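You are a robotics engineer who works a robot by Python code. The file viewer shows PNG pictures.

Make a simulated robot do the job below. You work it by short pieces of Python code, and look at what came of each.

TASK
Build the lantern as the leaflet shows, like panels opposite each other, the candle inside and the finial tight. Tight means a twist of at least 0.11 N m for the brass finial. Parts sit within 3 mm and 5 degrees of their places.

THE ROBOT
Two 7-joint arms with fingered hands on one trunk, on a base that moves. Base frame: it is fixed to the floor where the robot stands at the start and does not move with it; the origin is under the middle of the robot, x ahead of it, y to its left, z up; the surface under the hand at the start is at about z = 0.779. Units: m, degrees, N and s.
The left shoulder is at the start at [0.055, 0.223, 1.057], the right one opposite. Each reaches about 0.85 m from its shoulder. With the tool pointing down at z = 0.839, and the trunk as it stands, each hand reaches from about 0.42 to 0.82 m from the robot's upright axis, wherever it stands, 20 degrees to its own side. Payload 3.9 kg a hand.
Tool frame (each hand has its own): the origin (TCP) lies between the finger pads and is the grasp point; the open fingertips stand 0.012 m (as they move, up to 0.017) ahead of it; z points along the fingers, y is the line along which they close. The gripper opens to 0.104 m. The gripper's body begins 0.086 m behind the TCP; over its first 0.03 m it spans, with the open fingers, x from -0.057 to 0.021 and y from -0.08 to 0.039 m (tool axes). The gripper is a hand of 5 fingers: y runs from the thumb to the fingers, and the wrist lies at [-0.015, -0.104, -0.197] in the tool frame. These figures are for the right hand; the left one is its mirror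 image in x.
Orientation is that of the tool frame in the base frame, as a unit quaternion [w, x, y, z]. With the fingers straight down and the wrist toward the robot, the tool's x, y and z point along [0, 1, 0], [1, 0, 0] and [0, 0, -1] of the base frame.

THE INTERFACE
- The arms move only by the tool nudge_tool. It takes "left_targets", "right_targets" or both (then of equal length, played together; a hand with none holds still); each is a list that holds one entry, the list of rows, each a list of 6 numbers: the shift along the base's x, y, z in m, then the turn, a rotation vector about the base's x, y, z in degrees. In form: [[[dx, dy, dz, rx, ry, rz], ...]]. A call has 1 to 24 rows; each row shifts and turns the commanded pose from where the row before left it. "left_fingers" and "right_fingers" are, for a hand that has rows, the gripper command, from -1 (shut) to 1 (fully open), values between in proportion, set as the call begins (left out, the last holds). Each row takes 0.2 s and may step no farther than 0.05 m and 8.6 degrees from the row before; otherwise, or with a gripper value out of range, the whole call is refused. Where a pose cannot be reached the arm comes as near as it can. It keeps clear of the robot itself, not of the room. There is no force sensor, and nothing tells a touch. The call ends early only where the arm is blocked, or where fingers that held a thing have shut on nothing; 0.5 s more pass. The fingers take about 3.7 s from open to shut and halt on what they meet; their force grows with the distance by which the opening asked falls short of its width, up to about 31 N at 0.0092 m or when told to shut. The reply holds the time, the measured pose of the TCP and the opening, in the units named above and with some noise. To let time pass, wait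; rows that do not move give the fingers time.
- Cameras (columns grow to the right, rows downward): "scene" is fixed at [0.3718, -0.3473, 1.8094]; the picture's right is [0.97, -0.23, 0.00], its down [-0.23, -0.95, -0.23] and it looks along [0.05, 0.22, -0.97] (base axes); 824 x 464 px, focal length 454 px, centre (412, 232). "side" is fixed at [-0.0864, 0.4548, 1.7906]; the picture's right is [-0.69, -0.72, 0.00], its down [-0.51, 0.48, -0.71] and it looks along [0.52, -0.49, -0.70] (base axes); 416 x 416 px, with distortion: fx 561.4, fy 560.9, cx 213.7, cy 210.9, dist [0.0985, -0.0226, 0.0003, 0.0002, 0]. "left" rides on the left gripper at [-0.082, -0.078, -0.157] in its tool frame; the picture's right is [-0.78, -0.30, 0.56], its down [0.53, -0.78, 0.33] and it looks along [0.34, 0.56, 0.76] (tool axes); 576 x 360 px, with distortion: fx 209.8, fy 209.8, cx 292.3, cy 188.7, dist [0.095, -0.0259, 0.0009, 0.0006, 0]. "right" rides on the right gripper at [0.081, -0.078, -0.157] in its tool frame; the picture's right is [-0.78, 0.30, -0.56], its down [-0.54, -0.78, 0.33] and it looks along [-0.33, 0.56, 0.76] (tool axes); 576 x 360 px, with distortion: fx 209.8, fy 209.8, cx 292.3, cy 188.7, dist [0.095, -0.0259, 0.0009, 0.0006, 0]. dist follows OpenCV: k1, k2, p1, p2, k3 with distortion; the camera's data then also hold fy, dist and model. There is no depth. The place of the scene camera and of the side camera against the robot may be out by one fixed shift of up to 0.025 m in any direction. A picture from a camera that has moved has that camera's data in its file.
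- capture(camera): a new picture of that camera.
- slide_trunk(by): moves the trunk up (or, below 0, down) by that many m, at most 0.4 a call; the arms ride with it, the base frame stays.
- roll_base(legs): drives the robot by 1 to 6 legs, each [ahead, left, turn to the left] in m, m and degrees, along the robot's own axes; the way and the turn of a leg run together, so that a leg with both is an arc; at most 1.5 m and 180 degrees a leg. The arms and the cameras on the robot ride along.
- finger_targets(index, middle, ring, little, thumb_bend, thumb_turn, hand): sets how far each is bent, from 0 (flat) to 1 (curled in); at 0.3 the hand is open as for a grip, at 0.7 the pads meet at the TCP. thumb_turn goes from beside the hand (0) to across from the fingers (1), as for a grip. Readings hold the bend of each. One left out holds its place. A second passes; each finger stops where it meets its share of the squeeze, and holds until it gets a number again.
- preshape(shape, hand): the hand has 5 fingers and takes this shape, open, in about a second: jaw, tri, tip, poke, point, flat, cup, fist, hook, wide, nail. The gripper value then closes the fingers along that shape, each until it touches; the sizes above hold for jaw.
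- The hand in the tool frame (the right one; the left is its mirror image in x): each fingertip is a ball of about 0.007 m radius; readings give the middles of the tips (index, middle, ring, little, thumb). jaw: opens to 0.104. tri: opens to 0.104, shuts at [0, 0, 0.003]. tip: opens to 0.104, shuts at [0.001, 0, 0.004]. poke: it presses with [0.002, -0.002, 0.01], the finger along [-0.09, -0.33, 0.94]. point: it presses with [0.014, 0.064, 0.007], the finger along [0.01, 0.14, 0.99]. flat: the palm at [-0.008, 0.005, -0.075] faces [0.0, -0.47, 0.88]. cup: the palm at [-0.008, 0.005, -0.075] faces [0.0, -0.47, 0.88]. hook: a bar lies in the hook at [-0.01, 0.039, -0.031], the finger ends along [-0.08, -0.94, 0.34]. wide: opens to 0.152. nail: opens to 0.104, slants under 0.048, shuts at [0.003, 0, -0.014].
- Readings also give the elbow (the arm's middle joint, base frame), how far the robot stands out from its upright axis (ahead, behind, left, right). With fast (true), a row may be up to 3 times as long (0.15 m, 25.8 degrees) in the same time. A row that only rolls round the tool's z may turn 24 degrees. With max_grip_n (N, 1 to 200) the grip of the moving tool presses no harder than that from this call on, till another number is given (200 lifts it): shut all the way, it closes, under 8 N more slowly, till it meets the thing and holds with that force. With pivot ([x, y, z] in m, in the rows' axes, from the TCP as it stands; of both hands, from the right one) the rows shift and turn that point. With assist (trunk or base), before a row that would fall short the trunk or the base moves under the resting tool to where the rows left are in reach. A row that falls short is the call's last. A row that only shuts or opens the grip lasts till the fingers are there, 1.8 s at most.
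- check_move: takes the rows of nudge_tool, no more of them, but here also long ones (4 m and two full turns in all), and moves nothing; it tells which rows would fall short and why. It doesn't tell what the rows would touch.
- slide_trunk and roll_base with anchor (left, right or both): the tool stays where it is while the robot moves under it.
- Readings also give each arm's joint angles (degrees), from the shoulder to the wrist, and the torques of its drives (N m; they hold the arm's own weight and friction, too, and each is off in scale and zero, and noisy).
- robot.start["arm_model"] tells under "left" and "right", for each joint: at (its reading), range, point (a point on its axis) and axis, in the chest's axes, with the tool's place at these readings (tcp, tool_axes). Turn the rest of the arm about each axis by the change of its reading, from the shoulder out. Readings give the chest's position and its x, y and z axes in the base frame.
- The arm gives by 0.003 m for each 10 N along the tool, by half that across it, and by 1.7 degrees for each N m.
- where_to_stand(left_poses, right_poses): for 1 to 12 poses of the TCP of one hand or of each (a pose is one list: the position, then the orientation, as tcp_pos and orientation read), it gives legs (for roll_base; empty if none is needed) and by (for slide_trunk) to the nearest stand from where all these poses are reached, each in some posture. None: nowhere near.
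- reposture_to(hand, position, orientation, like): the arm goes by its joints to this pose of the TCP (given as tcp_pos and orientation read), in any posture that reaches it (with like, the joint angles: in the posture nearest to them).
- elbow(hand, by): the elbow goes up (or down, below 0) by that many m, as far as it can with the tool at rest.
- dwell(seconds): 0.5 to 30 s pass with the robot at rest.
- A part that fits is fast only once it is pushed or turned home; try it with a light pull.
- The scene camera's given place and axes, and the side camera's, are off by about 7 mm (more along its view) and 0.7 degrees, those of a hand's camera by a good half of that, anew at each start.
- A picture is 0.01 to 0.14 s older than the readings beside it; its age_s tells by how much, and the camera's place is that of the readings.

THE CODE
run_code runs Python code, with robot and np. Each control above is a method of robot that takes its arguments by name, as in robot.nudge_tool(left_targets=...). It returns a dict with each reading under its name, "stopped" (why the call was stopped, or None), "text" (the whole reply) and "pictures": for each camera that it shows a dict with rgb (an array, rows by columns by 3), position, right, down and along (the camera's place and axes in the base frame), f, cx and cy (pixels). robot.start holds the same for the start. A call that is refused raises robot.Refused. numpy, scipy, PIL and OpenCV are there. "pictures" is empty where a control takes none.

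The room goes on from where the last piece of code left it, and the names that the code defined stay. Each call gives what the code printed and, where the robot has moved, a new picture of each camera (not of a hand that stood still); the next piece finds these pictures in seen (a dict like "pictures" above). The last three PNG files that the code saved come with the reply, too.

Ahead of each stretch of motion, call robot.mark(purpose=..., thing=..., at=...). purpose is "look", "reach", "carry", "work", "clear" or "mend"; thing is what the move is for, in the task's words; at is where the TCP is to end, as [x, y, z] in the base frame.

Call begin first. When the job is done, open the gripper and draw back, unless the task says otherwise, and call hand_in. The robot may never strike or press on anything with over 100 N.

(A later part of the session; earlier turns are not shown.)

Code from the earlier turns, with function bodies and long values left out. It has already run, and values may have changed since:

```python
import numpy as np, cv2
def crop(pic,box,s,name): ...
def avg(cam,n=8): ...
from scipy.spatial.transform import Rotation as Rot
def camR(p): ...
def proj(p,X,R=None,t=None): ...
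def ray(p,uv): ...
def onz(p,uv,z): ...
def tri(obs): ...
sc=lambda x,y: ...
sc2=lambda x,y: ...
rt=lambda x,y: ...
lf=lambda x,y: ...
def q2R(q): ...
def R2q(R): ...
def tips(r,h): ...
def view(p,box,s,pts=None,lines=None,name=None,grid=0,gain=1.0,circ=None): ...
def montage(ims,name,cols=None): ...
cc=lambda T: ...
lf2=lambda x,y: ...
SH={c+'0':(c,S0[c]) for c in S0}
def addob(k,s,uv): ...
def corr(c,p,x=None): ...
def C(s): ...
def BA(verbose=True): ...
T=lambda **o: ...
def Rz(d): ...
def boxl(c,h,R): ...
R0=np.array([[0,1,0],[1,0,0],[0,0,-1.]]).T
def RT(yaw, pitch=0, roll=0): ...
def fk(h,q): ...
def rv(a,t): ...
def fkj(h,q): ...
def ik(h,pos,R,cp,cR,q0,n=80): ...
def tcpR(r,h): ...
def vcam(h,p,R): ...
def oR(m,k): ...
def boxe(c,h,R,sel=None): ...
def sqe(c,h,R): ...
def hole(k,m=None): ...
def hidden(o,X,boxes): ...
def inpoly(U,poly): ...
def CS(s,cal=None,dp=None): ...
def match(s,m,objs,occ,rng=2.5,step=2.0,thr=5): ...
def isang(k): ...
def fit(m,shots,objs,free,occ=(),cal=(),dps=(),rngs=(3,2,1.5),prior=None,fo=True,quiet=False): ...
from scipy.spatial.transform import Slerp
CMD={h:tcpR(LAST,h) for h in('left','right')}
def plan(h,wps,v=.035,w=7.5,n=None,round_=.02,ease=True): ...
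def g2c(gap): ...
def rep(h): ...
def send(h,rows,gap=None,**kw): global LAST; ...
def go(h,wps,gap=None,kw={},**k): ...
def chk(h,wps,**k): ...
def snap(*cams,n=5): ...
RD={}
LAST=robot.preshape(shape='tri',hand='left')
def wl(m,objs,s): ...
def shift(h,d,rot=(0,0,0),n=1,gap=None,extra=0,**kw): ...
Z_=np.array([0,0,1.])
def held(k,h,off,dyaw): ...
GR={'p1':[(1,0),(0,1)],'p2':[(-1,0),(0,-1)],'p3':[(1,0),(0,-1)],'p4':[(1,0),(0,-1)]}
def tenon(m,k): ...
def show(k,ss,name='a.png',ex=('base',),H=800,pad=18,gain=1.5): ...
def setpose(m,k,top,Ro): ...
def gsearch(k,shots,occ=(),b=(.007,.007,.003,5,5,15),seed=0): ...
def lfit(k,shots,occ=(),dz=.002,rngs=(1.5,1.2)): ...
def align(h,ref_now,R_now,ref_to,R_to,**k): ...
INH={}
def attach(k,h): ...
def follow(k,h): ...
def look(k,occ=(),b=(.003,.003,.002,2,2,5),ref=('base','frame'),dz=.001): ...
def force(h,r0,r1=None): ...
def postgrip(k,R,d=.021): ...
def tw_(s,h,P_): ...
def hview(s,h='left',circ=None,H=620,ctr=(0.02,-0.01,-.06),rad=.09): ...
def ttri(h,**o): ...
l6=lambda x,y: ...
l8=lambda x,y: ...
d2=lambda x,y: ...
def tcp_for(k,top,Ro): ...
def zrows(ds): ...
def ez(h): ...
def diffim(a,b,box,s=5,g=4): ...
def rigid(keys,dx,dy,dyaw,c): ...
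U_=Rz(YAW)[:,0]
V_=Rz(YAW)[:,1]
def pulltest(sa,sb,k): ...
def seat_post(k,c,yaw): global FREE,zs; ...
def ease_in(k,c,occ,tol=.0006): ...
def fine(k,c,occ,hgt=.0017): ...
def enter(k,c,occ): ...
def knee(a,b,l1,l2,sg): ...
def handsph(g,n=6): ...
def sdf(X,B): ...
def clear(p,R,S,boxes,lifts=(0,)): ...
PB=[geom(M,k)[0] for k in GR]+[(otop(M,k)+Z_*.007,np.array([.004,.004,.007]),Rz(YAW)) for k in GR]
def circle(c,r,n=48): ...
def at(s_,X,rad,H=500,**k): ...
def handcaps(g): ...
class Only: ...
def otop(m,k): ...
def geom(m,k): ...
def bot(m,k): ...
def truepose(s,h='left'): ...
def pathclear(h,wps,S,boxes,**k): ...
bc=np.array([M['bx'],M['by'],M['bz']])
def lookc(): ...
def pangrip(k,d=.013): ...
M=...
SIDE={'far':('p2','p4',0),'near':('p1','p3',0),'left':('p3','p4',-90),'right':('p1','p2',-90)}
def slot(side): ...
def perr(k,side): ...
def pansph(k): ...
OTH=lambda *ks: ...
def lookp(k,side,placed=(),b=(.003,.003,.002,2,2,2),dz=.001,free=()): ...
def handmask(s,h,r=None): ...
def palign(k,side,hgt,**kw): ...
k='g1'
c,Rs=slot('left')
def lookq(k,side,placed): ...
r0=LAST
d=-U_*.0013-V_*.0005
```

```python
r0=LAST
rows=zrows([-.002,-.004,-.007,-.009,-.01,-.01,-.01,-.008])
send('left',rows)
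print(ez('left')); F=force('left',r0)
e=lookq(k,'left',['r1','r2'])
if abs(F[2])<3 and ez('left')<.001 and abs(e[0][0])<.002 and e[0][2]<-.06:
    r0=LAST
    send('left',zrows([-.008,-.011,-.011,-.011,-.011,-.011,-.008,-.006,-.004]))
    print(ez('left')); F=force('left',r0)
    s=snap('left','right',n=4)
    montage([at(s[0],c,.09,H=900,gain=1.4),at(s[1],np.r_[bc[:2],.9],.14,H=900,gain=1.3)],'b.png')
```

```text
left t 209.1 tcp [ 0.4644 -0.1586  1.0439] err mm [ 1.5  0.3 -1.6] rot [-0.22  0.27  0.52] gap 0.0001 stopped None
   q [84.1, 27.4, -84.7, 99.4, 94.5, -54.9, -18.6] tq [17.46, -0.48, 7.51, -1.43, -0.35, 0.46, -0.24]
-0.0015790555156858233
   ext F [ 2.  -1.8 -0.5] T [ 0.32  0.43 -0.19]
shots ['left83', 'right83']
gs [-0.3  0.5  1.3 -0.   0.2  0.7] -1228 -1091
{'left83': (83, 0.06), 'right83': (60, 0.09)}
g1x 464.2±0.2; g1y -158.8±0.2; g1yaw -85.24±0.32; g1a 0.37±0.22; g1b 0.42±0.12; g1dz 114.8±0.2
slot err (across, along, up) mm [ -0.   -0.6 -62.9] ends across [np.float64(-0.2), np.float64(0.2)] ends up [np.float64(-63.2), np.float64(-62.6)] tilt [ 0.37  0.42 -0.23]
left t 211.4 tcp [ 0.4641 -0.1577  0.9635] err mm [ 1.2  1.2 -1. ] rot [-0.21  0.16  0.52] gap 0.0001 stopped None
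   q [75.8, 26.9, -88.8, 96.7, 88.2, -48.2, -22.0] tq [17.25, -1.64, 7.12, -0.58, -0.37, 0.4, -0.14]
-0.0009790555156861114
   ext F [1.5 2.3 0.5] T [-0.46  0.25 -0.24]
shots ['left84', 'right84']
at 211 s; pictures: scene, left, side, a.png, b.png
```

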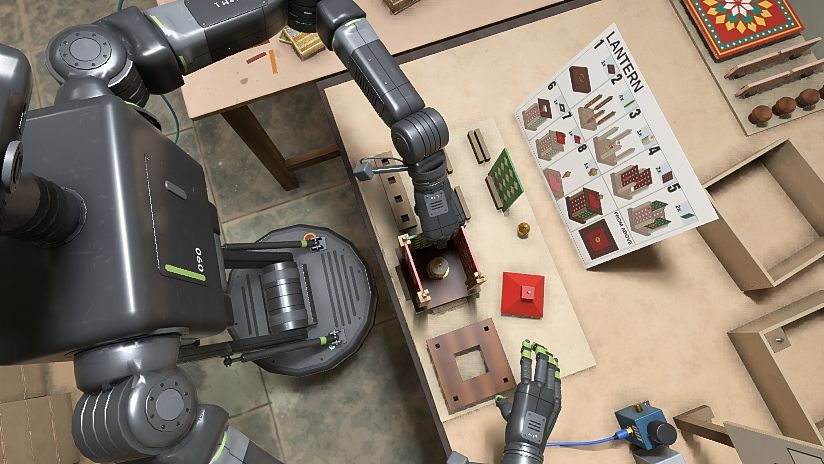

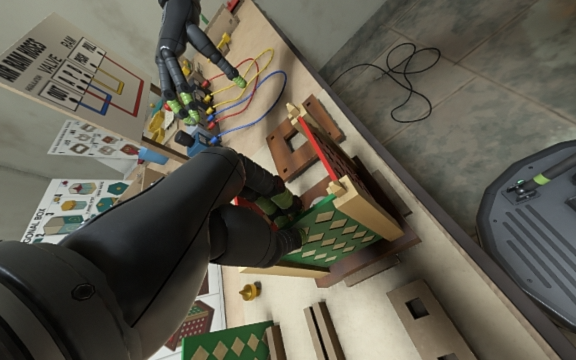

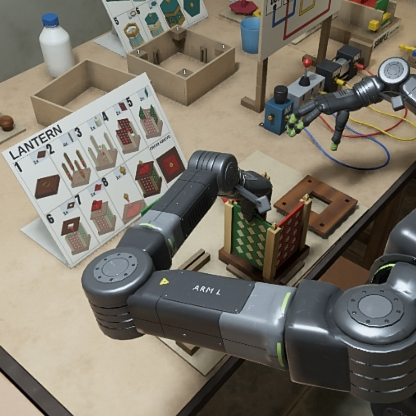

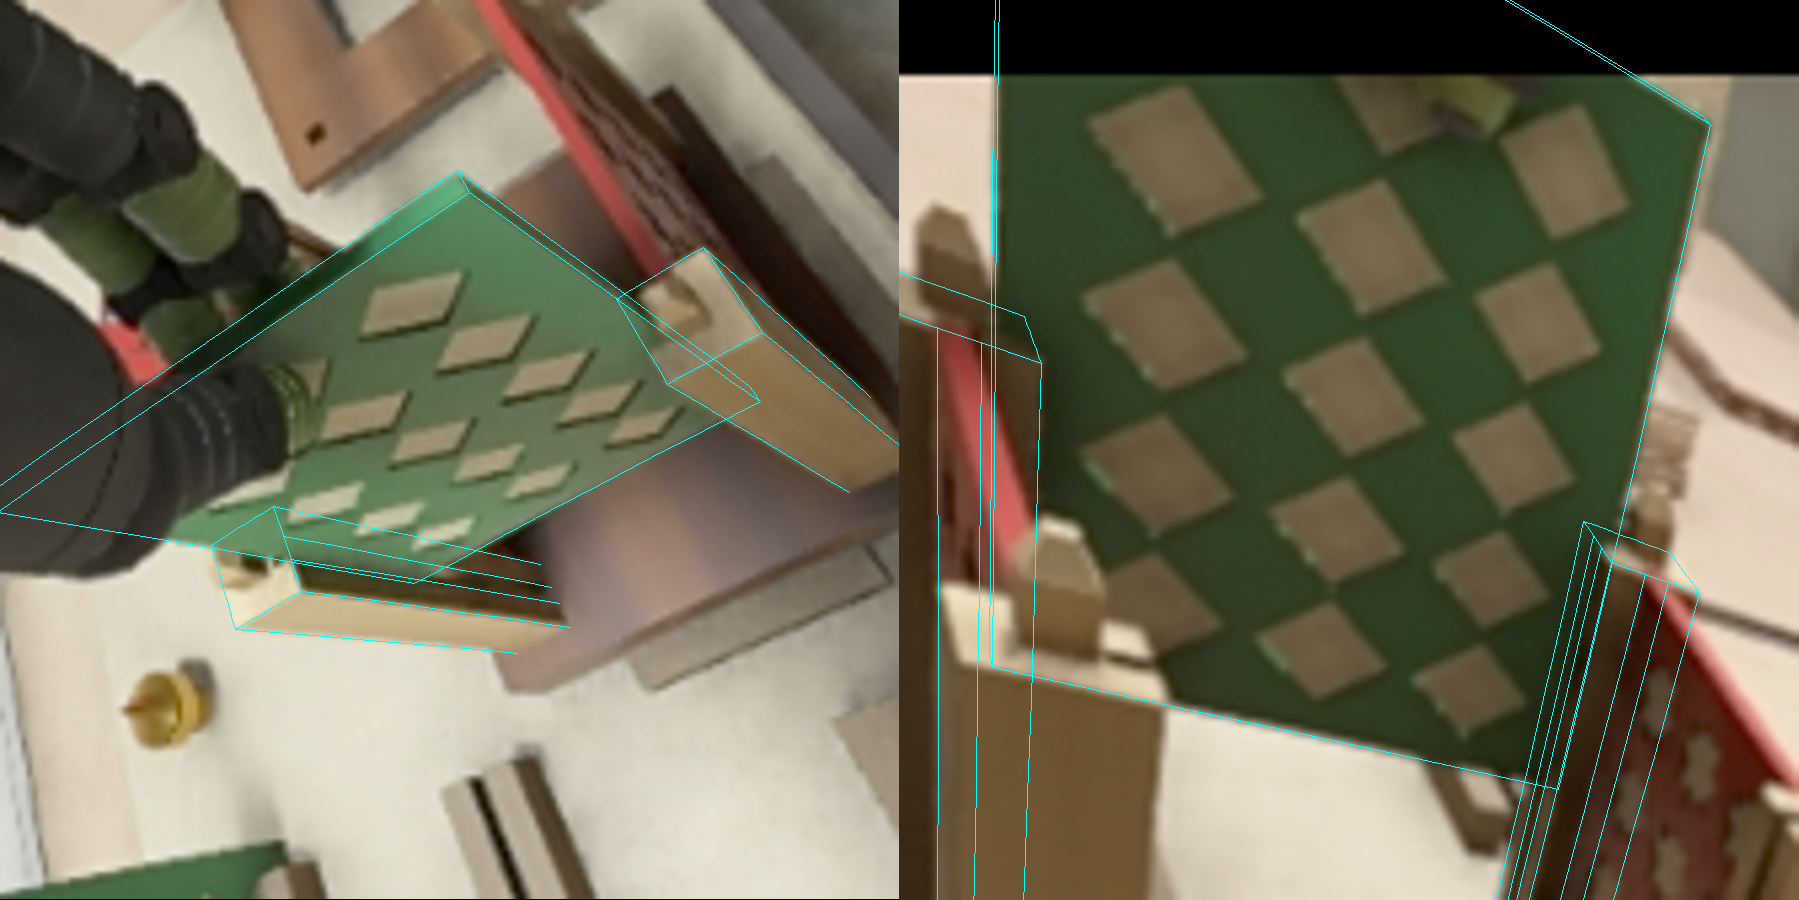

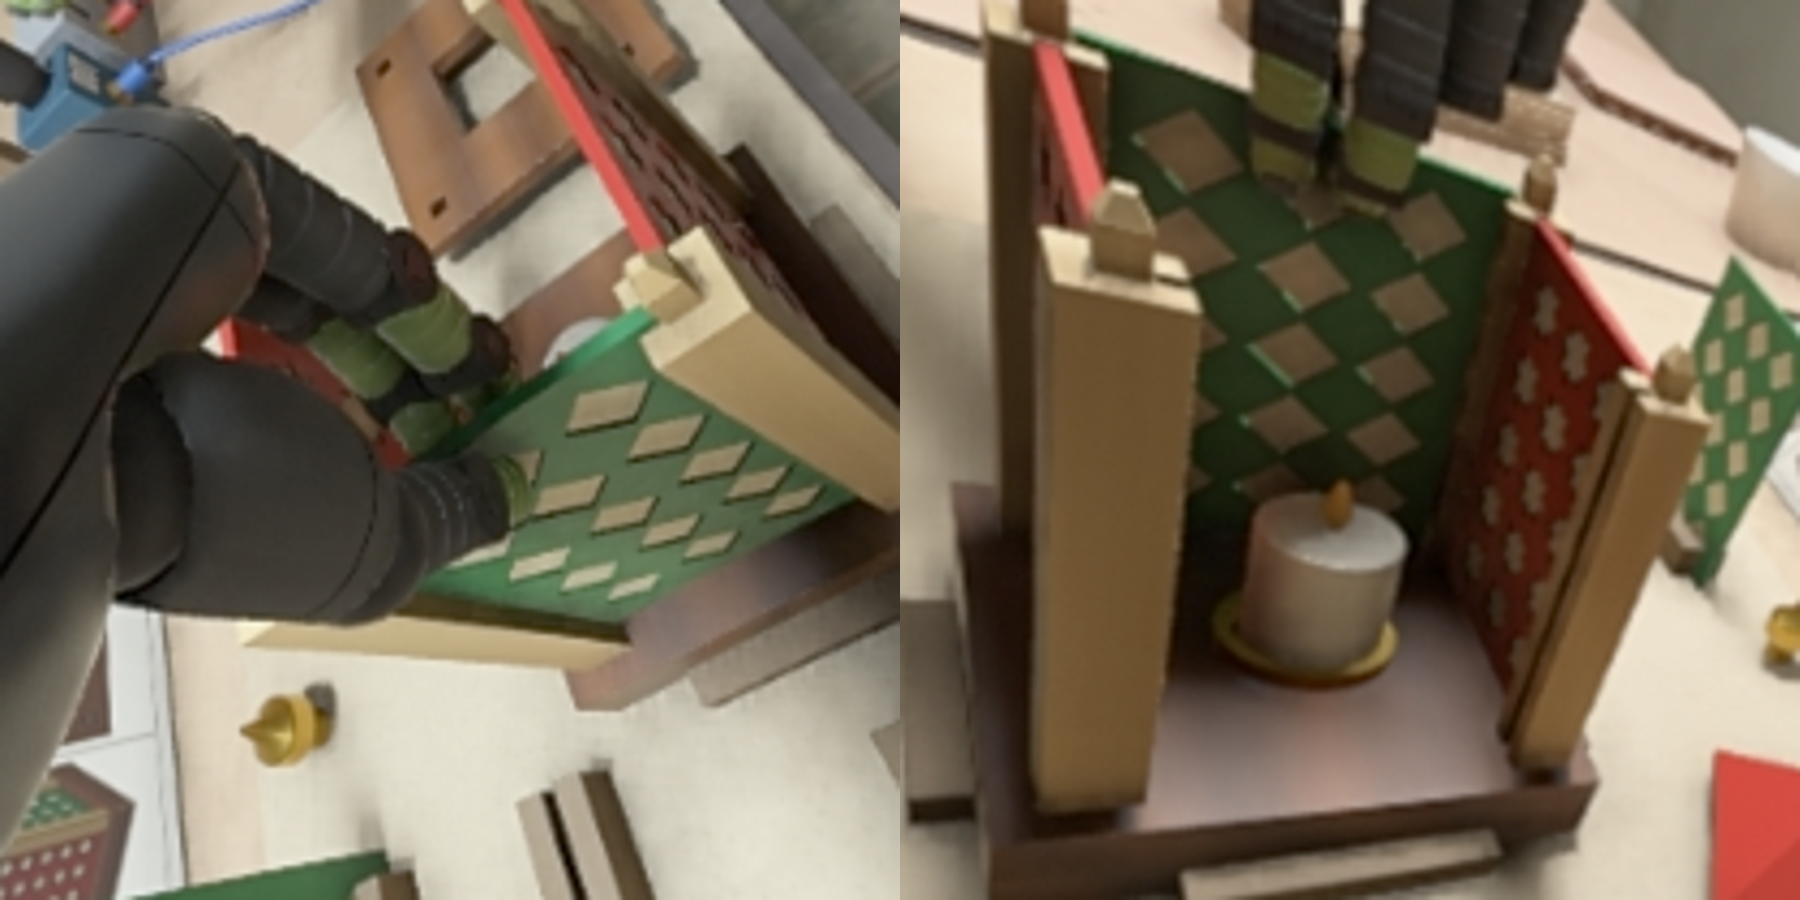

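```python
r0=LAST
send('left',zrows([-.003,-.002,-.0015,-.0015]))
print(ez('left')); F=force('left',r0)
c,Rs=slot('left'); setpose(M,'g1',np.r_[c[:2],.819+M['panh']],Rs)
pg,Rg=pangrip('g2'); print(pg,Rg.round(3))
p=CMD['left'][0]
wps=[(p+Z_*.075,None),(pg-Rg[:,2]*.10,Rg),(pg-Rg[:,2]*.035,Rg)]
m=pathclear('left',wps+[(pg,Rg)],handsph(.026),PB+OTH('r1','r2'),v=.035,round_=.03)
if F[2]>2 and m>10:
    robot.mark(purpose='clear',thing='green panel',at=[float(a) for a in p])
    send('left',[[0.]*6],gap=.022)
    robot.mark(purpose='reach',thing='green panel',at=[float(a) for a in pg])
    go('left',wps,v=.035,round_=.03)
    s=snap('left','right',n=4); handmask(s[1],'left')
    fit(M,s[:2],['base','frame',*GR],[],occ=['r1','c','g1','g2','r2'],dps=s[:2],quiet=True)
    montage([at(s[0],otop(M,'g2')-Z_*.02,.085,H=800,lines=wl(M,['g2'],s[0]),gain=1.3),at(s[1],np.r_[bc[:2],.92],.13,H=800,lines=wl(M,['g1',*GR,'base'],s[1]),gain=1.3)],'a.png')
```

```text
left t 212.6 tcp [ 0.4639 -0.1595  0.9581] err mm [ 1.  -0.6  1.6] rot [-0.32 -0.08  0.52] gap 0.0001 stopped None
   q [76.1, 26.8, -90.1, 96.3, 88.6, -46.9, -22.4] tq [15.24, -0.63, 4.83, -0.52, -0.37, -0.11, -0.19]
0.0016209444843137133
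   ext F [ 1.6 -1.8  4.6] T [ 0.41  0.14 -0.02]
[ 0.662  -0.0669  0.9292] [[-0.09   0.994 -0.063]
 [ 0.996  0.09  -0.006]
 [ 0.    -0.063 -0.998]]
clearance mm [24, 33, 50, 47, 38, 36, 36, 40, 50, 65, 75, 87, 99, 112, 126, 136, 128, 114, 105, 102]
left t 214.4 tcp [ 0.4632 -0.158   0.956 ] err mm [ 0.3  0.9 -0.5] rot [-0.22  0.16  0.63] gap 0.0233 stopped None
   q [76.0, 26.7, -90.3, 96.1, 88.5, -46.8, -22.4] tq [17.27, -0.86, 7.49, -0.54, -0.29, 0.36, -0.21]
left t 218.6 tcp [ 0.6634 -0.0655  0.9615] err mm [-0.8  1.2 -2.6] rot [ 0.51 -0.2   0.31] gap 0.0233 stopped None
   q [82.9, 14.3, -94.3, 65.9, 54.8, -65.7, 66.7] tq [20.0, -1.07, 5.97, -1.43, -1.15, -0.04, -0.23]
shots ['left85', 'right85']
at 219 s; pictures: scene, left, side, a.png
```

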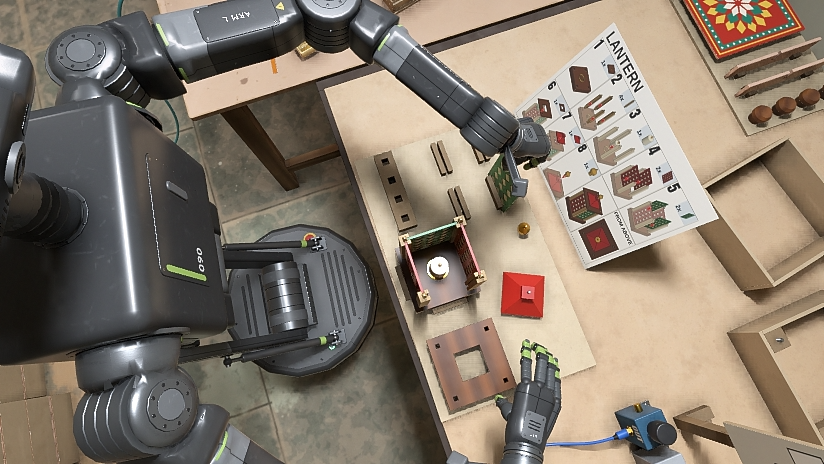

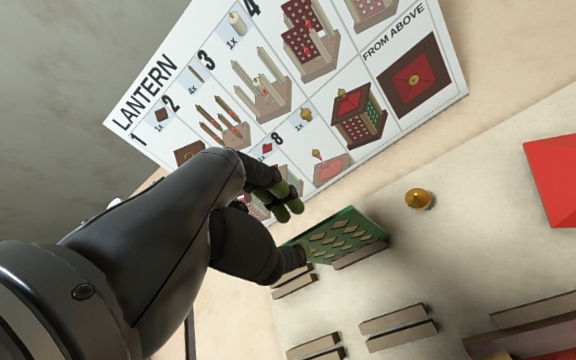

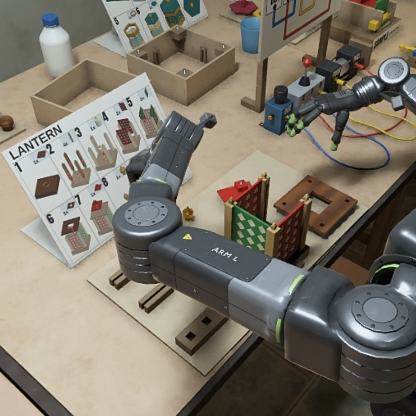

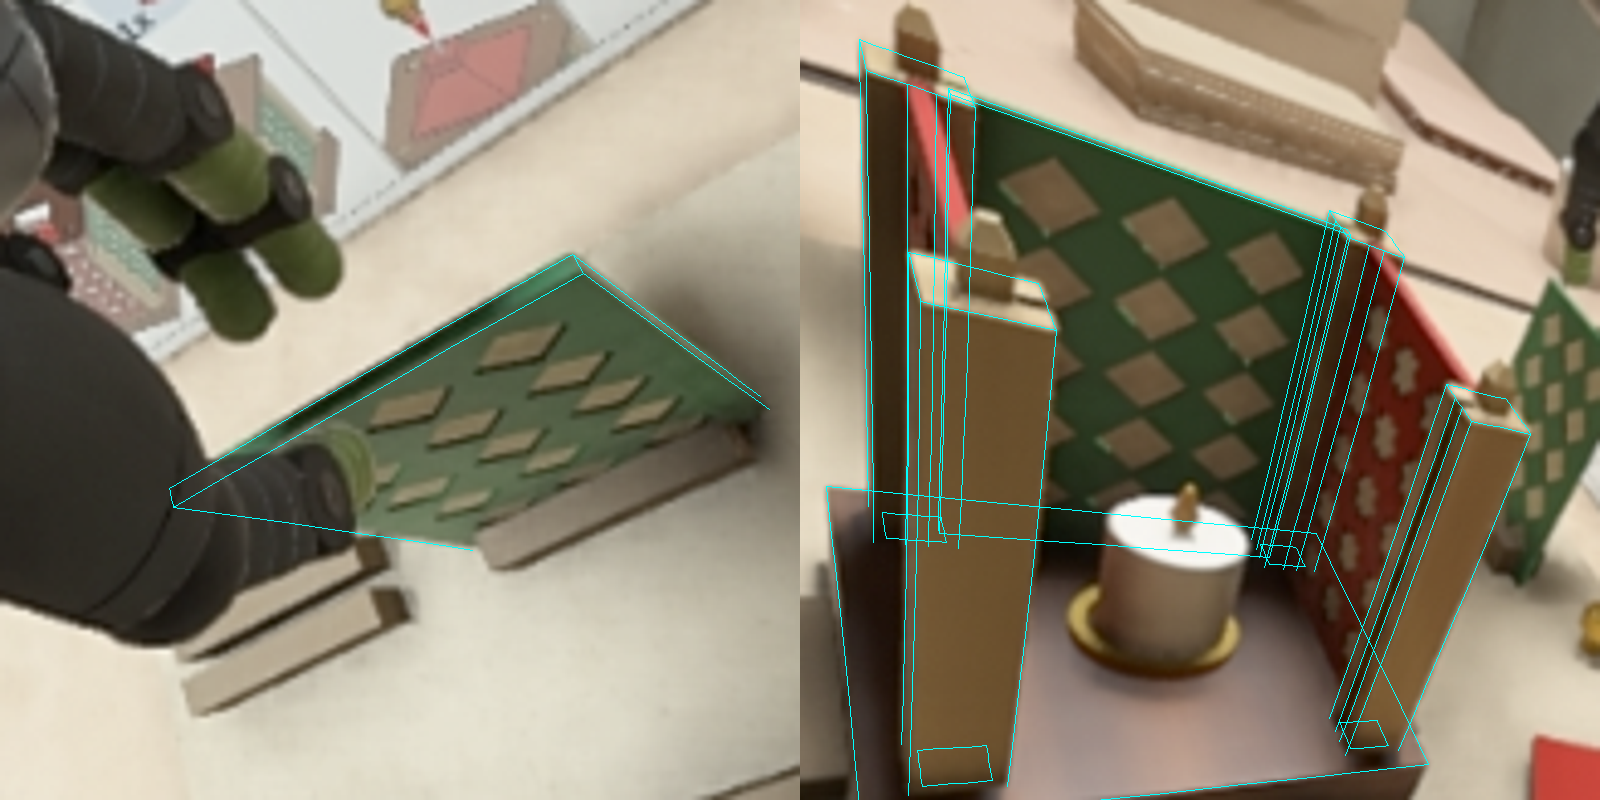

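```python
k='g2'
go('left',[(pg+Z_*.001-V_*.001,Rg)],v=.012)
send('left',[[0.]*6],gap=0,max_grip_n=8)
print(LAST['left_finger_gap'],(np.array(LAST['left_fingertips'])*1000)[[0,1,4]].round(1).tolist())
s=snap('left',n=6)
INH[k]=(np.array([.001,.0005,-.0095]),Rot.from_rotvec(np.radians([2.1,0,-1.0])).as_matrix()@R0.T); M[k+'bot']=1
c,Rs=slot('right'); pt,Rt=tcp_for(k,c+Z_*(M['panh']+.022),Rs); print(pt)
p=CMD['left'][0]
Rm=Slerp([0,1],Rot.from_matrix([Rg,Rt]))
wps=[(p-Rg[:,2]*.05,None),(np.r_[p[:2]+[-.03,-.02],pt[2]+.025],Rm(.35).as_matrix()),(pt+Z_*.028,Rt),(pt,Rt)]
m=pathclear('left',wps,pansph(k),PB+OTH('r1','r2','g1'),v=.03,round_=.025); r=chk('left',wps,v=.03,round_=.025)
if m>=5 and 'every row' in r['text'] and LAST['left_finger_gap']<.004:
    robot.mark(purpose='carry',thing='green panel',at=[float(c[0]),float(c[1]),0.958])
    go('left',wps,v=.03,round_=.025)
    e=lookp(k,'right',['r1','r2','g1'],b=(.003,.003,.003,3,3,3),dz=.003)
    montage([at(a,c+Z_*.02,.11,H=900,lines=wl(M,[k,'p1','p2'],a),gain=1.4) for a in list(SH)[-2:]],'a.png')
    print(LAST['left_finger_gap'],(np.array(LAST['left_fingertips'])*1000)[[0,1,4]].round(1).tolist())
```

```text
left t 219.9 tcp [ 0.662  -0.0668  0.9287] err mm [-0.1  1.1 -1.5] rot [ 0.51 -0.2   0.31] gap 0.0233 stopped None
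   q [79.6, 13.5, -94.9, 64.2, 52.1, -63.3, 67.8] tq [20.19, -0.82, 5.78, -1.61, -1.12, -0.02, -0.13]
left t 221.7 tcp [ 0.6623 -0.0673  0.9285] err mm [ 0.2  0.6 -1.7] rot [ 0.43 -0.28  0.31] gap 0.0 stopped None
   q [79.6, 13.4, -94.9, 64.0, 52.1, -63.2, 67.8] tq [20.49, -0.81, 5.8, -1.4, -1.08, -0.15, -0.2]
0.0 [[-8.9, 6.1, 4.2], [9.5, 5.4, 4.2], [0.1, -9.2, 2.9]]
shots ['left86']
[ 0.4741 -0.2691  1.1293]
clearance mm [125, 125, 123, 113, 104, 95, 86, 81, 76, 58, 44, 42, 45, 49, 49, 42, 32, 18, 7]
19 every row is in reach
left fingertips at the last pose, as now bent (base frame): [[0.466, -0.275, 1.124], [0.484, -0.274, 1.124], [0.499, -0.257, 1.188], [0.509, -0.255, 1.194], [0.474, -0.26, 1.125]]
left t 226.0 tcp [ 0.4749 -0.2686  1.1277] err mm [ 0.8  0.5 -1.6] rot [-0.43  0.08  0.17] gap 0.0 stopped None
   q [88.2, 7.2, -75.1, 81.4, 94.4, -65.5, -13.1] tq [18.44, -1.43, 7.44, -1.37, -0.35, 0.4, -0.12]
shots ['left87', 'right87']
gs [ 0.6  1.9 -1.1  0.5  0.7 -1.1] -1692 -1226
{'left87': (114, 0.11), 'right87': (121, 0.11)}
g2x 476.4±0.2; g2y -266.9±0.2; g2yaw -86.37±0.17; g2a -0.57±0.10; g2b 0.20±0.09; g2dz 197.0±0.1
slot err (across, along, up) mm [-2.7 -0.1 19.3] ends across [np.float64(-3.8), np.float64(-1.6)] ends up [np.float64(19.8), np.float64(18.8)] tilt [-0.57  0.2  -1.33]
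0.0 [[-9.6, 5.1, 3.3], [9.5, 5.4, 4.2], [0.1, -9.2, 2.9]]
at 226 s; pictures: scene, left, side, a.png
```

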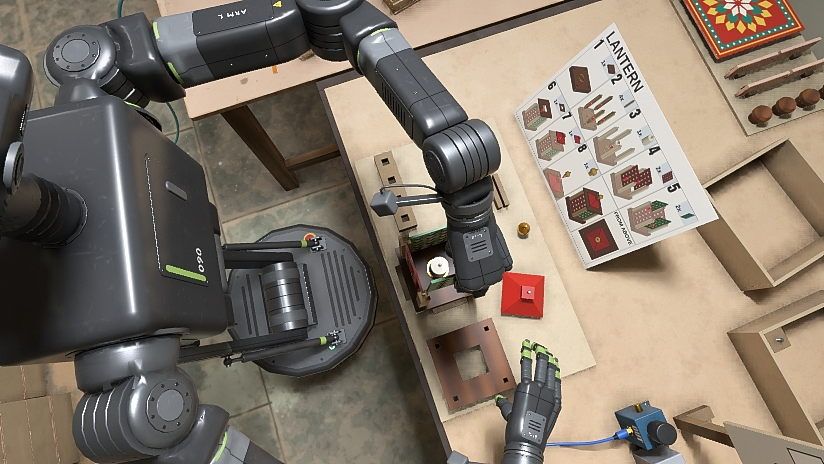

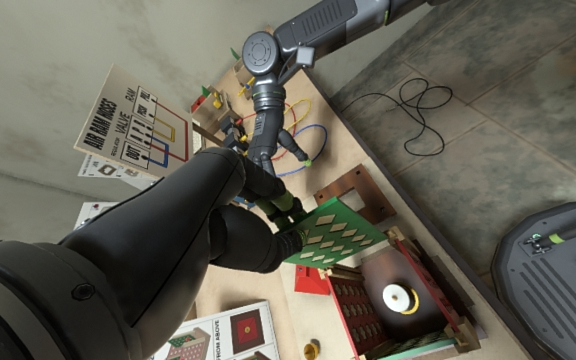

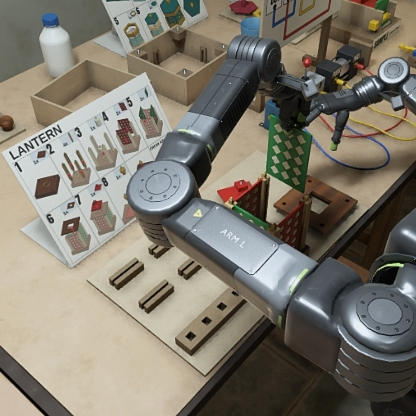

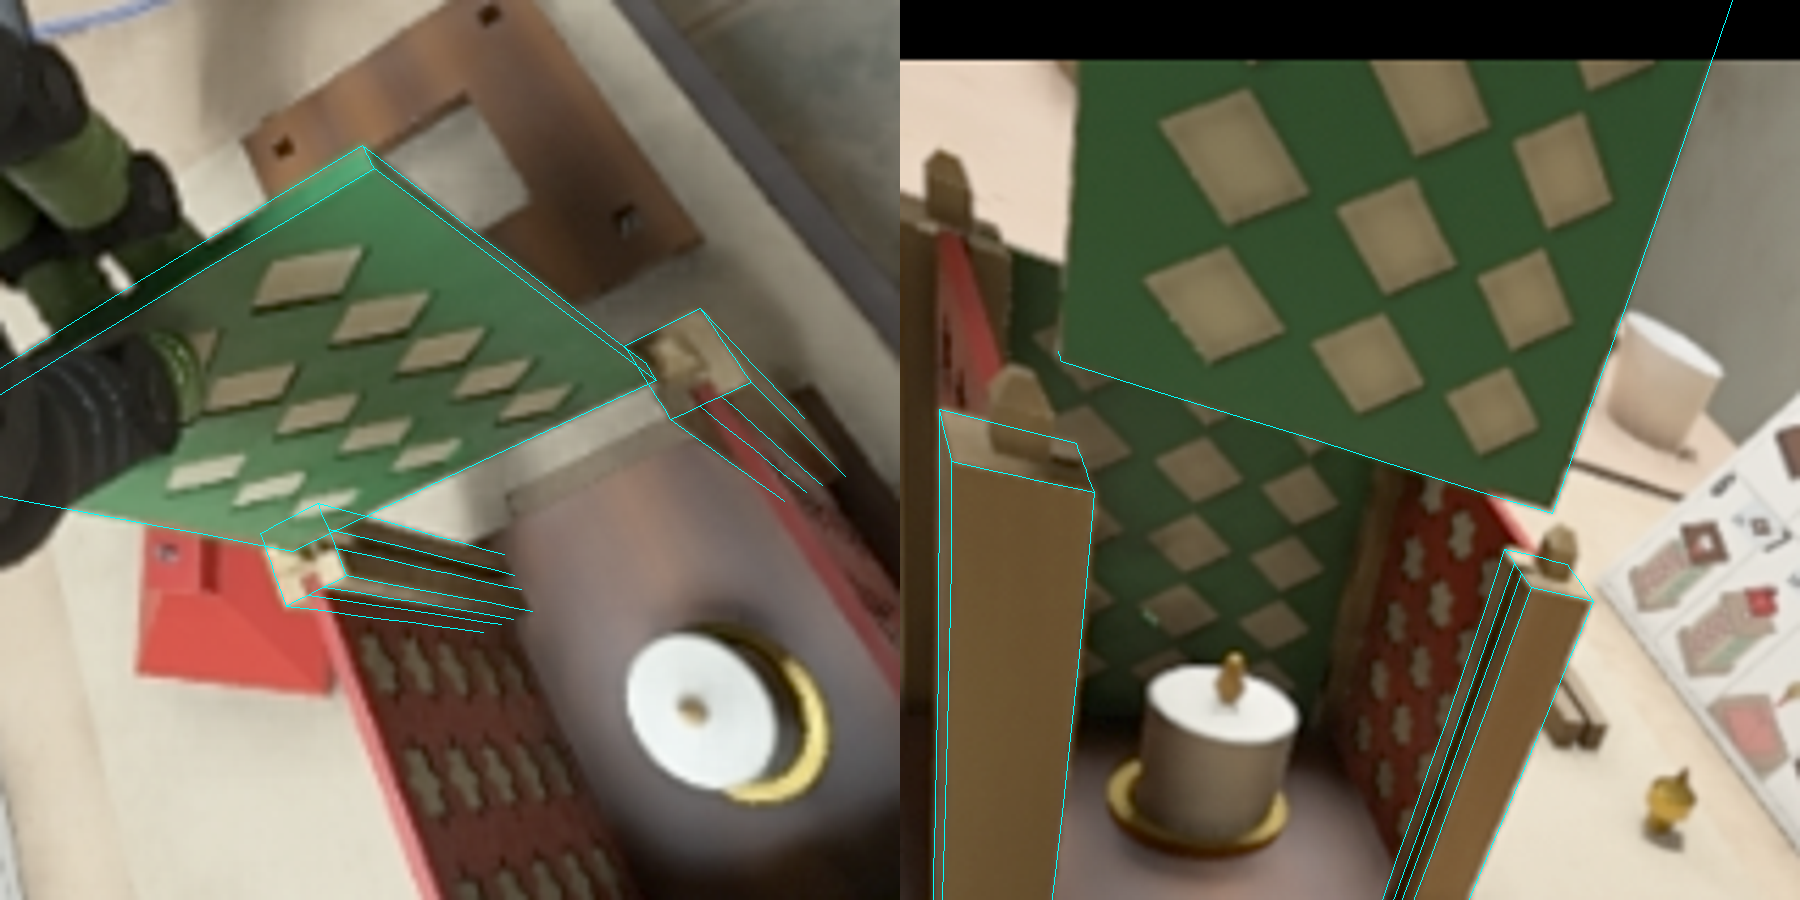

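```python
def ft(h): print(LAST[h+'_finger_gap'],(np.array(LAST[h+'_fingertips'])*1000).round(1).tolist())
r0=LAST
palign(k,'right',.003); force('left',r0)
e=lookq(k,'right',['r1','r2','g1']); ft('left')
```

```text
left t 227.8 tcp [ 0.4725 -0.2704  1.1121] err mm [-0.6  1.  -0.9] rot [-0.26  0.11  0.11] gap 0.0 stopped None
   q [87.8, 7.5, -77.6, 83.1, 92.5, -62.5, -10.7] tq [18.51, -1.73, 7.37, -1.39, -0.41, 0.38, -0.15]
   ext F [-0.1  0.5  0. ] T [-0.13  0.03  0.01]
shots ['left88', 'right88']
gs [ 1.3 -1.3 -0.3 -0.2  0.3 -0.2] -1763 -1251
{'left88': (109, 0.09), 'right88': (126, 0.09)}
g2x 475.0±0.2; g2y -270.2±0.2; g2yaw -85.11±0.16; g2a -0.05±0.11; g2b 0.17±0.09; g2dz 180.9±0.2
slot err (across, along, up) mm [ 0.6 -0.3  3.2] ends across [np.float64(0.5), np.float64(0.6)] ends up [np.float64(3.3), np.float64(3.2)] tilt [-0.05  0.17 -0.06]
0.0 [[-9.6, 5.1, 3.3], [9.5, 5.4, 4.2], [24.5, -3.7, -64.8], [37.6, -6.5, -70.0], [0.7, -8.9, 2.5]]
at 228 s; pictures: scene, left, side, a.png
```

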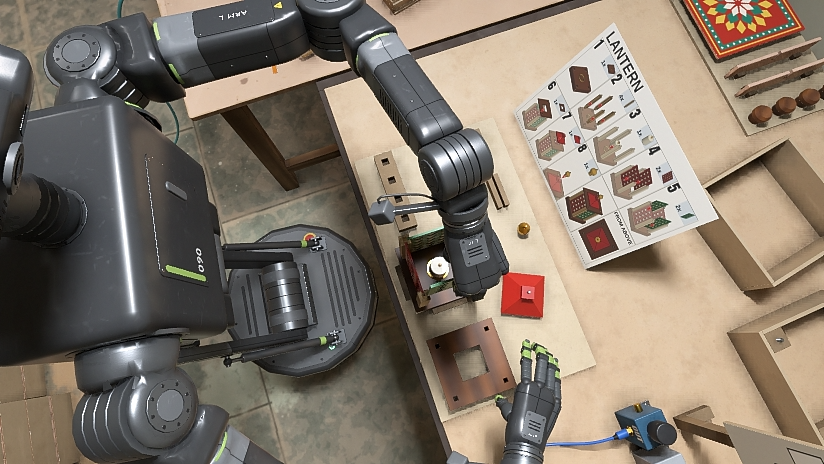

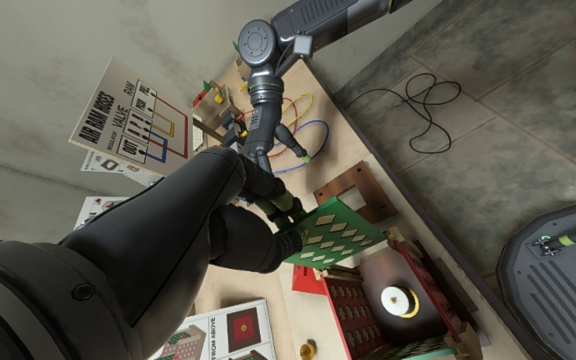

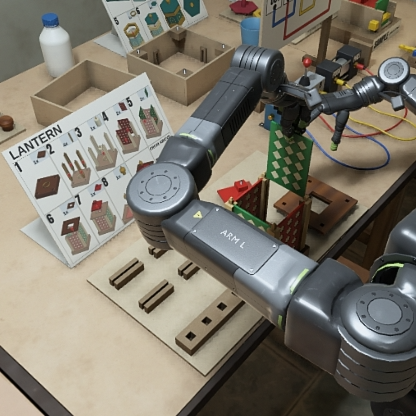

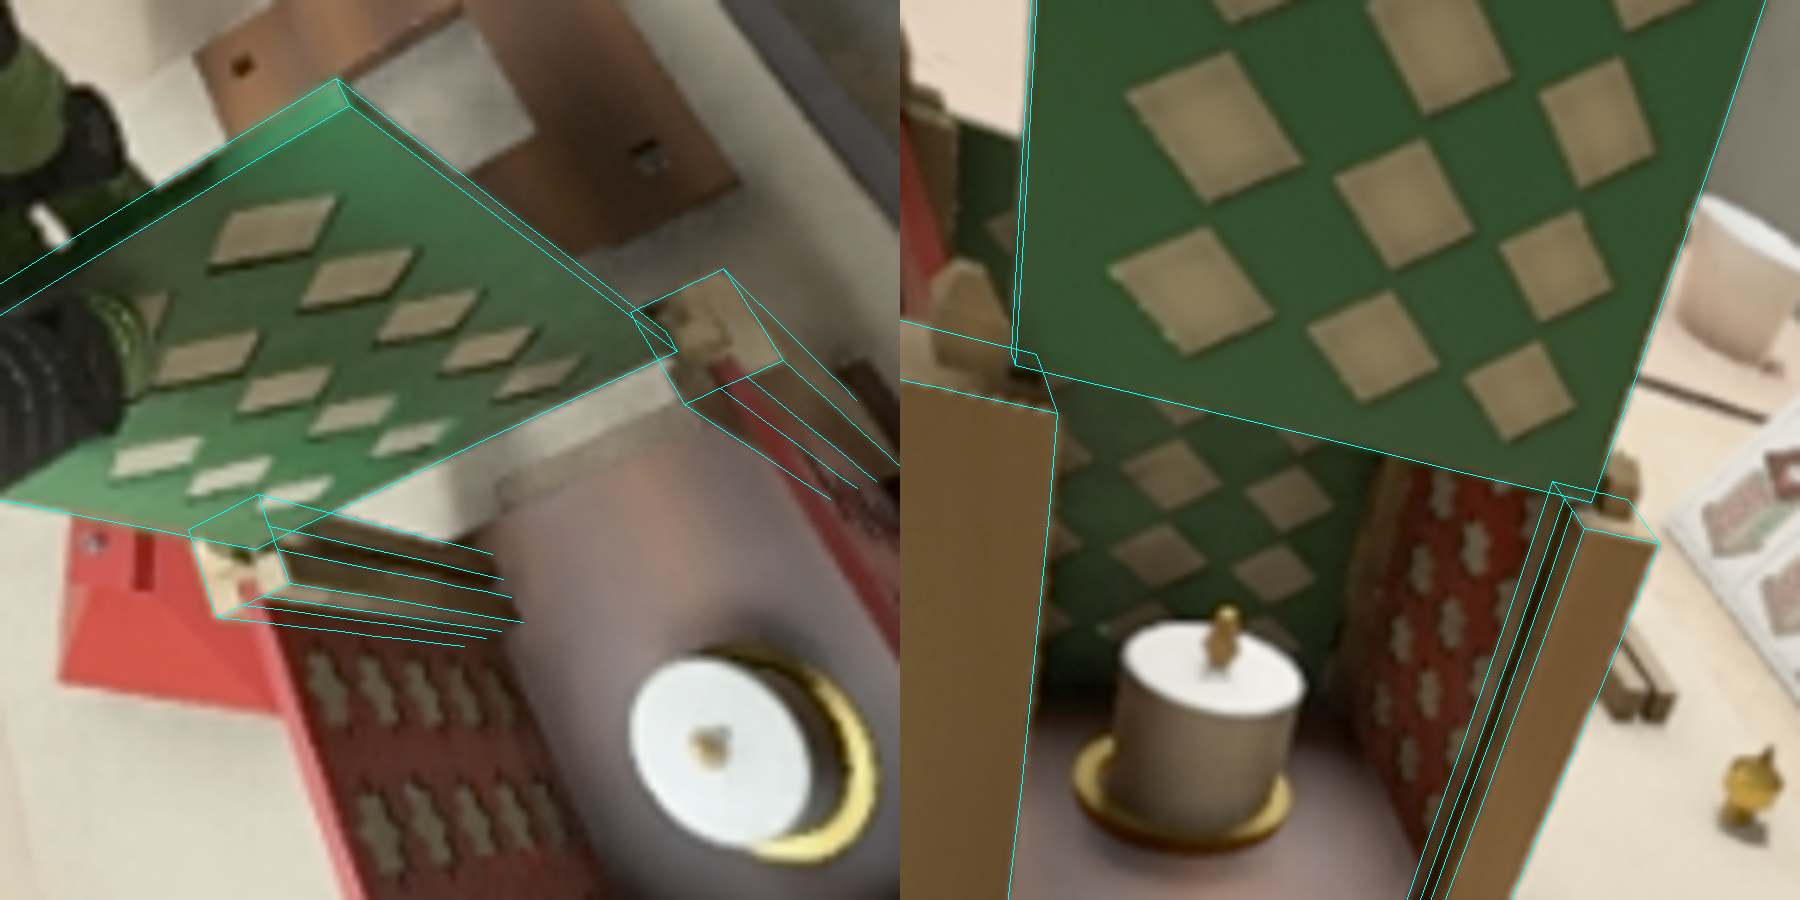

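```python
r0=LAST
d=U_*.0003+V_*.0008
send('left',[[float(d[0]),float(d[1]),-.001,0,0,0]]+zrows([-.0015,-.002,-.002]))
print(ez('left')); force('left',r0)
e=lookq(k,'right',['r1','r2','g1']); ft('left')
```

```text
left t 228.9 tcp [ 0.4733 -0.2721  1.1071] err mm [ 0.  -1.5  0.6] rot [-0.48 -0.01  0.23] gap 0.0005 stopped None
   q [87.2, 7.8, -77.7, 83.3, 92.2, -62.1, -11.0] tq [17.17, -1.37, 6.28, -1.02, -0.26, 0.01, -0.16]
0.0006015771642113865
   ext F [ 1.3 -1.4  2.6] T [0.25 0.04 0.  ]
shots ['left89', 'right89']
gs [-1.1 -0.   1.3  1.5  0.8 -1.2] -1648 -904
{'left89': (110, 0.32), 'right89': (115, 0.18)}
g2x 475.4±0.2; g2y -272.1±0.2; g2yaw -85.64±0.25; g2a -0.90±0.13; g2b 1.64±0.12; g2dz 177.0±0.2
slot err (across, along, up) mm [-1.3 -2.2 -0.6] ends across [np.float64(-1.8), np.float64(-0.8)] ends up [np.float64(0.1), np.float64(-1.4)] tilt [-0.89  1.64 -0.61]
0.0005 [[-9.6, 5.1, 3.3], [9.5, 5.4, 4.2], [24.5, -3.7, -64.8], [37.6, -6.5, -70.0], [0.7, -8.5, 1.7]]
at 229 s; pictures: scene, left, side, a.png
```

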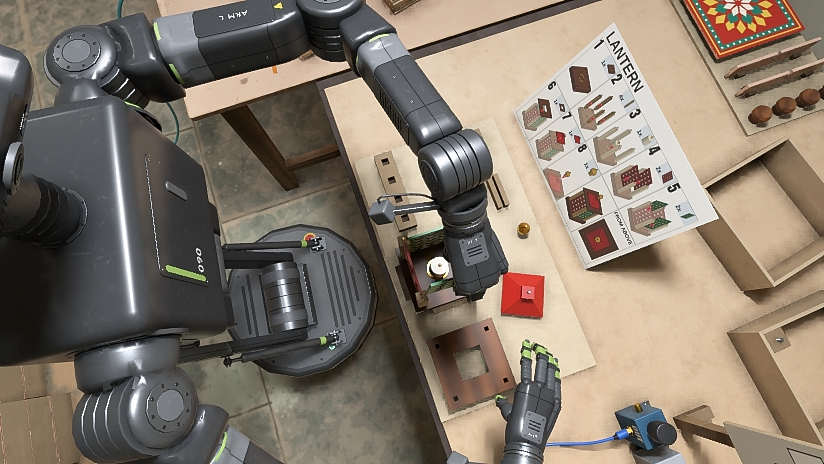

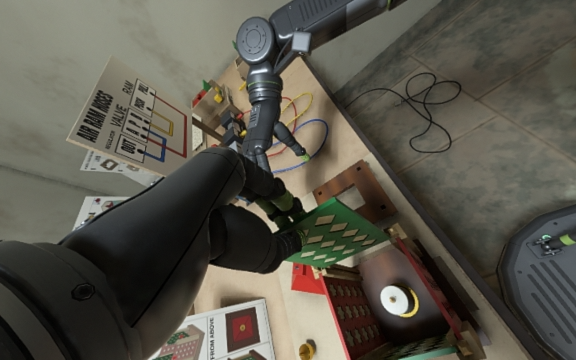

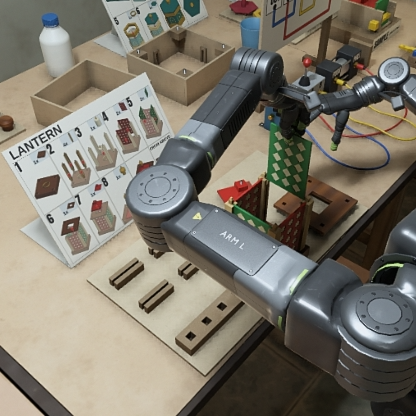

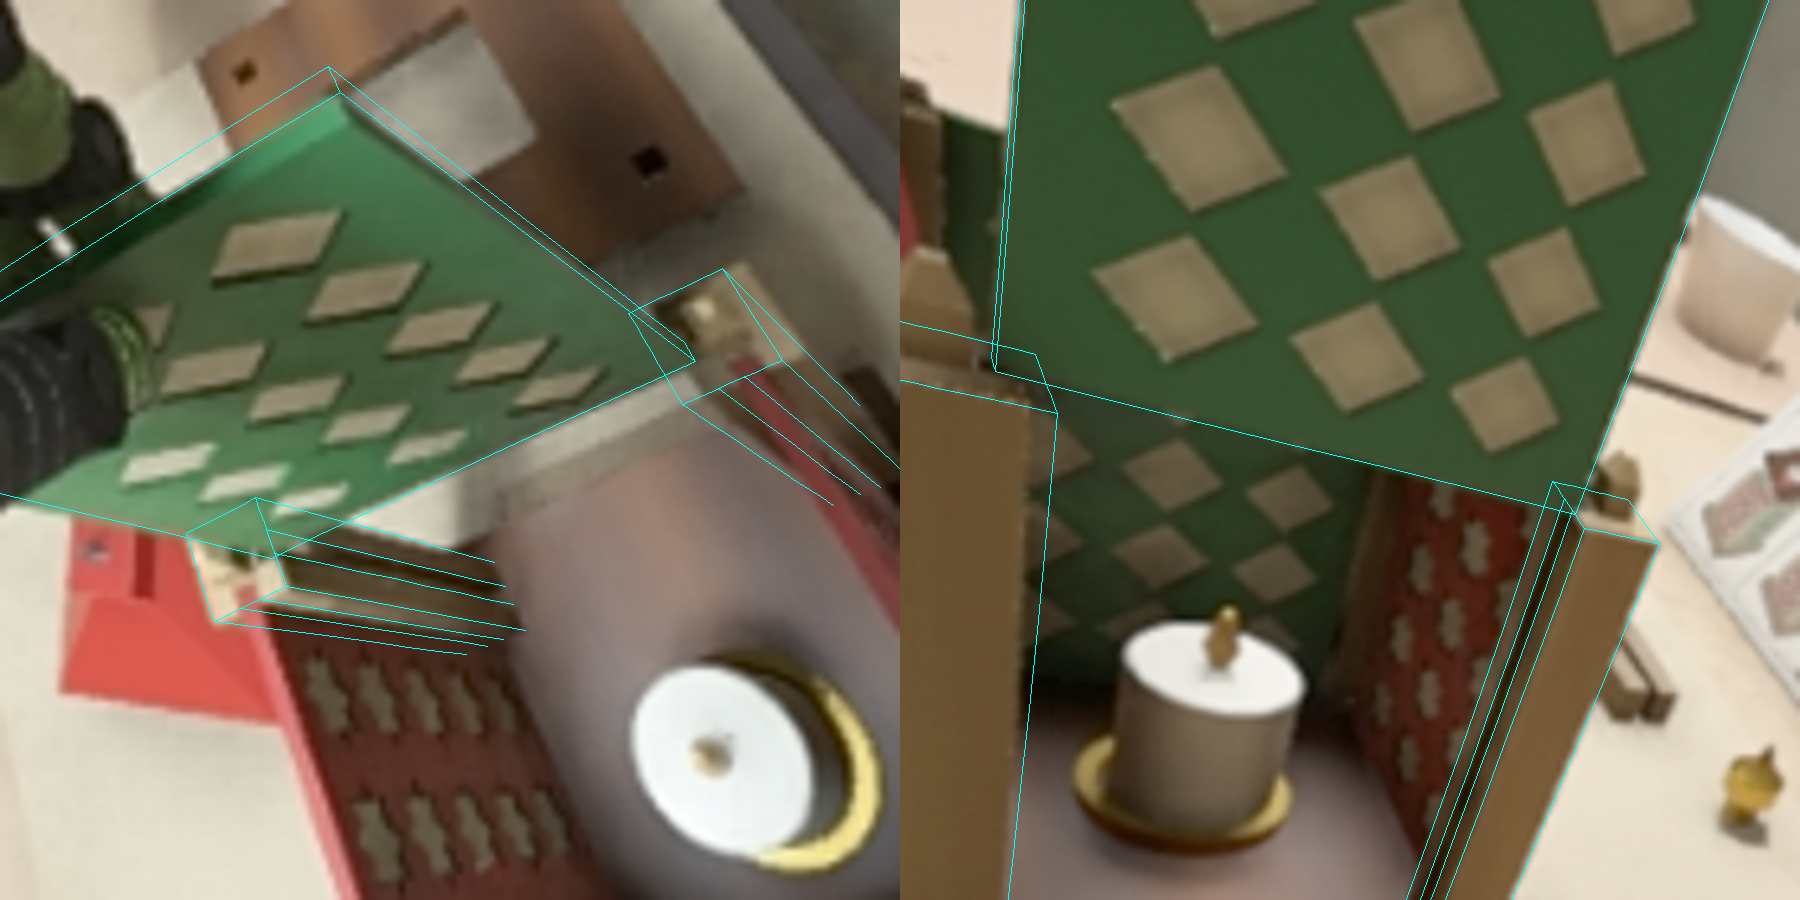

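```python
def refit(k,side,s,placed,rv):
    M2=dict(M); b0=bot(M,k); Ro=oR(M,k)@Rot.from_rotvec(np.radians(rv)).as_matrix(); setpose(M2,k,b0+Ro[:,2]*M['panh'],Ro)
    M2.update(fit(M2,s,[k],[k+a for a in('x','y','yaw','a','b','dz')],occ=[*GR,*placed],rngs=(2,1.5,1.2),prior={k+'dz':.003}))
    M.update(M2); attach(k,'left'); e=perr(k,side); c,_=slot(side)
    montage([at(a,c,.095,H=900,lines=wl(M,[k,*SIDE[side][:2]],a),gain=1.4) for a in s],'a.png'); return e
e=refit(k,'right',['left89','right89'],['r1','r2','g1'],[0,-1.3,0])
t1=otop(M,'p1')+U_*.006; t2=otop(M,'p2')-U_*.006
montage([at(a,t,.02,H=450,gain=1.8) for t in (t1,t2) for a in ('right88','right89')],'b.png')
```

```text
{'left89': (109, 0.17), 'right89': (114, 0.12)}
g2x 475.8±0.2; g2y -268.9±0.2; g2yaw -86.77±0.21; g2a -1.19±0.12; g2b 0.36±0.10; g2dz 177.0±0.2
slot err (across, along, up) mm [-1.2 -2.4 -0.6] ends across [np.float64(-2.7), np.float64(0.2)] ends up [np.float64(0.3), np.float64(-1.6)] tilt [-1.18  0.38 -1.73]
at 229 s; pictures: a.png, b.png
```

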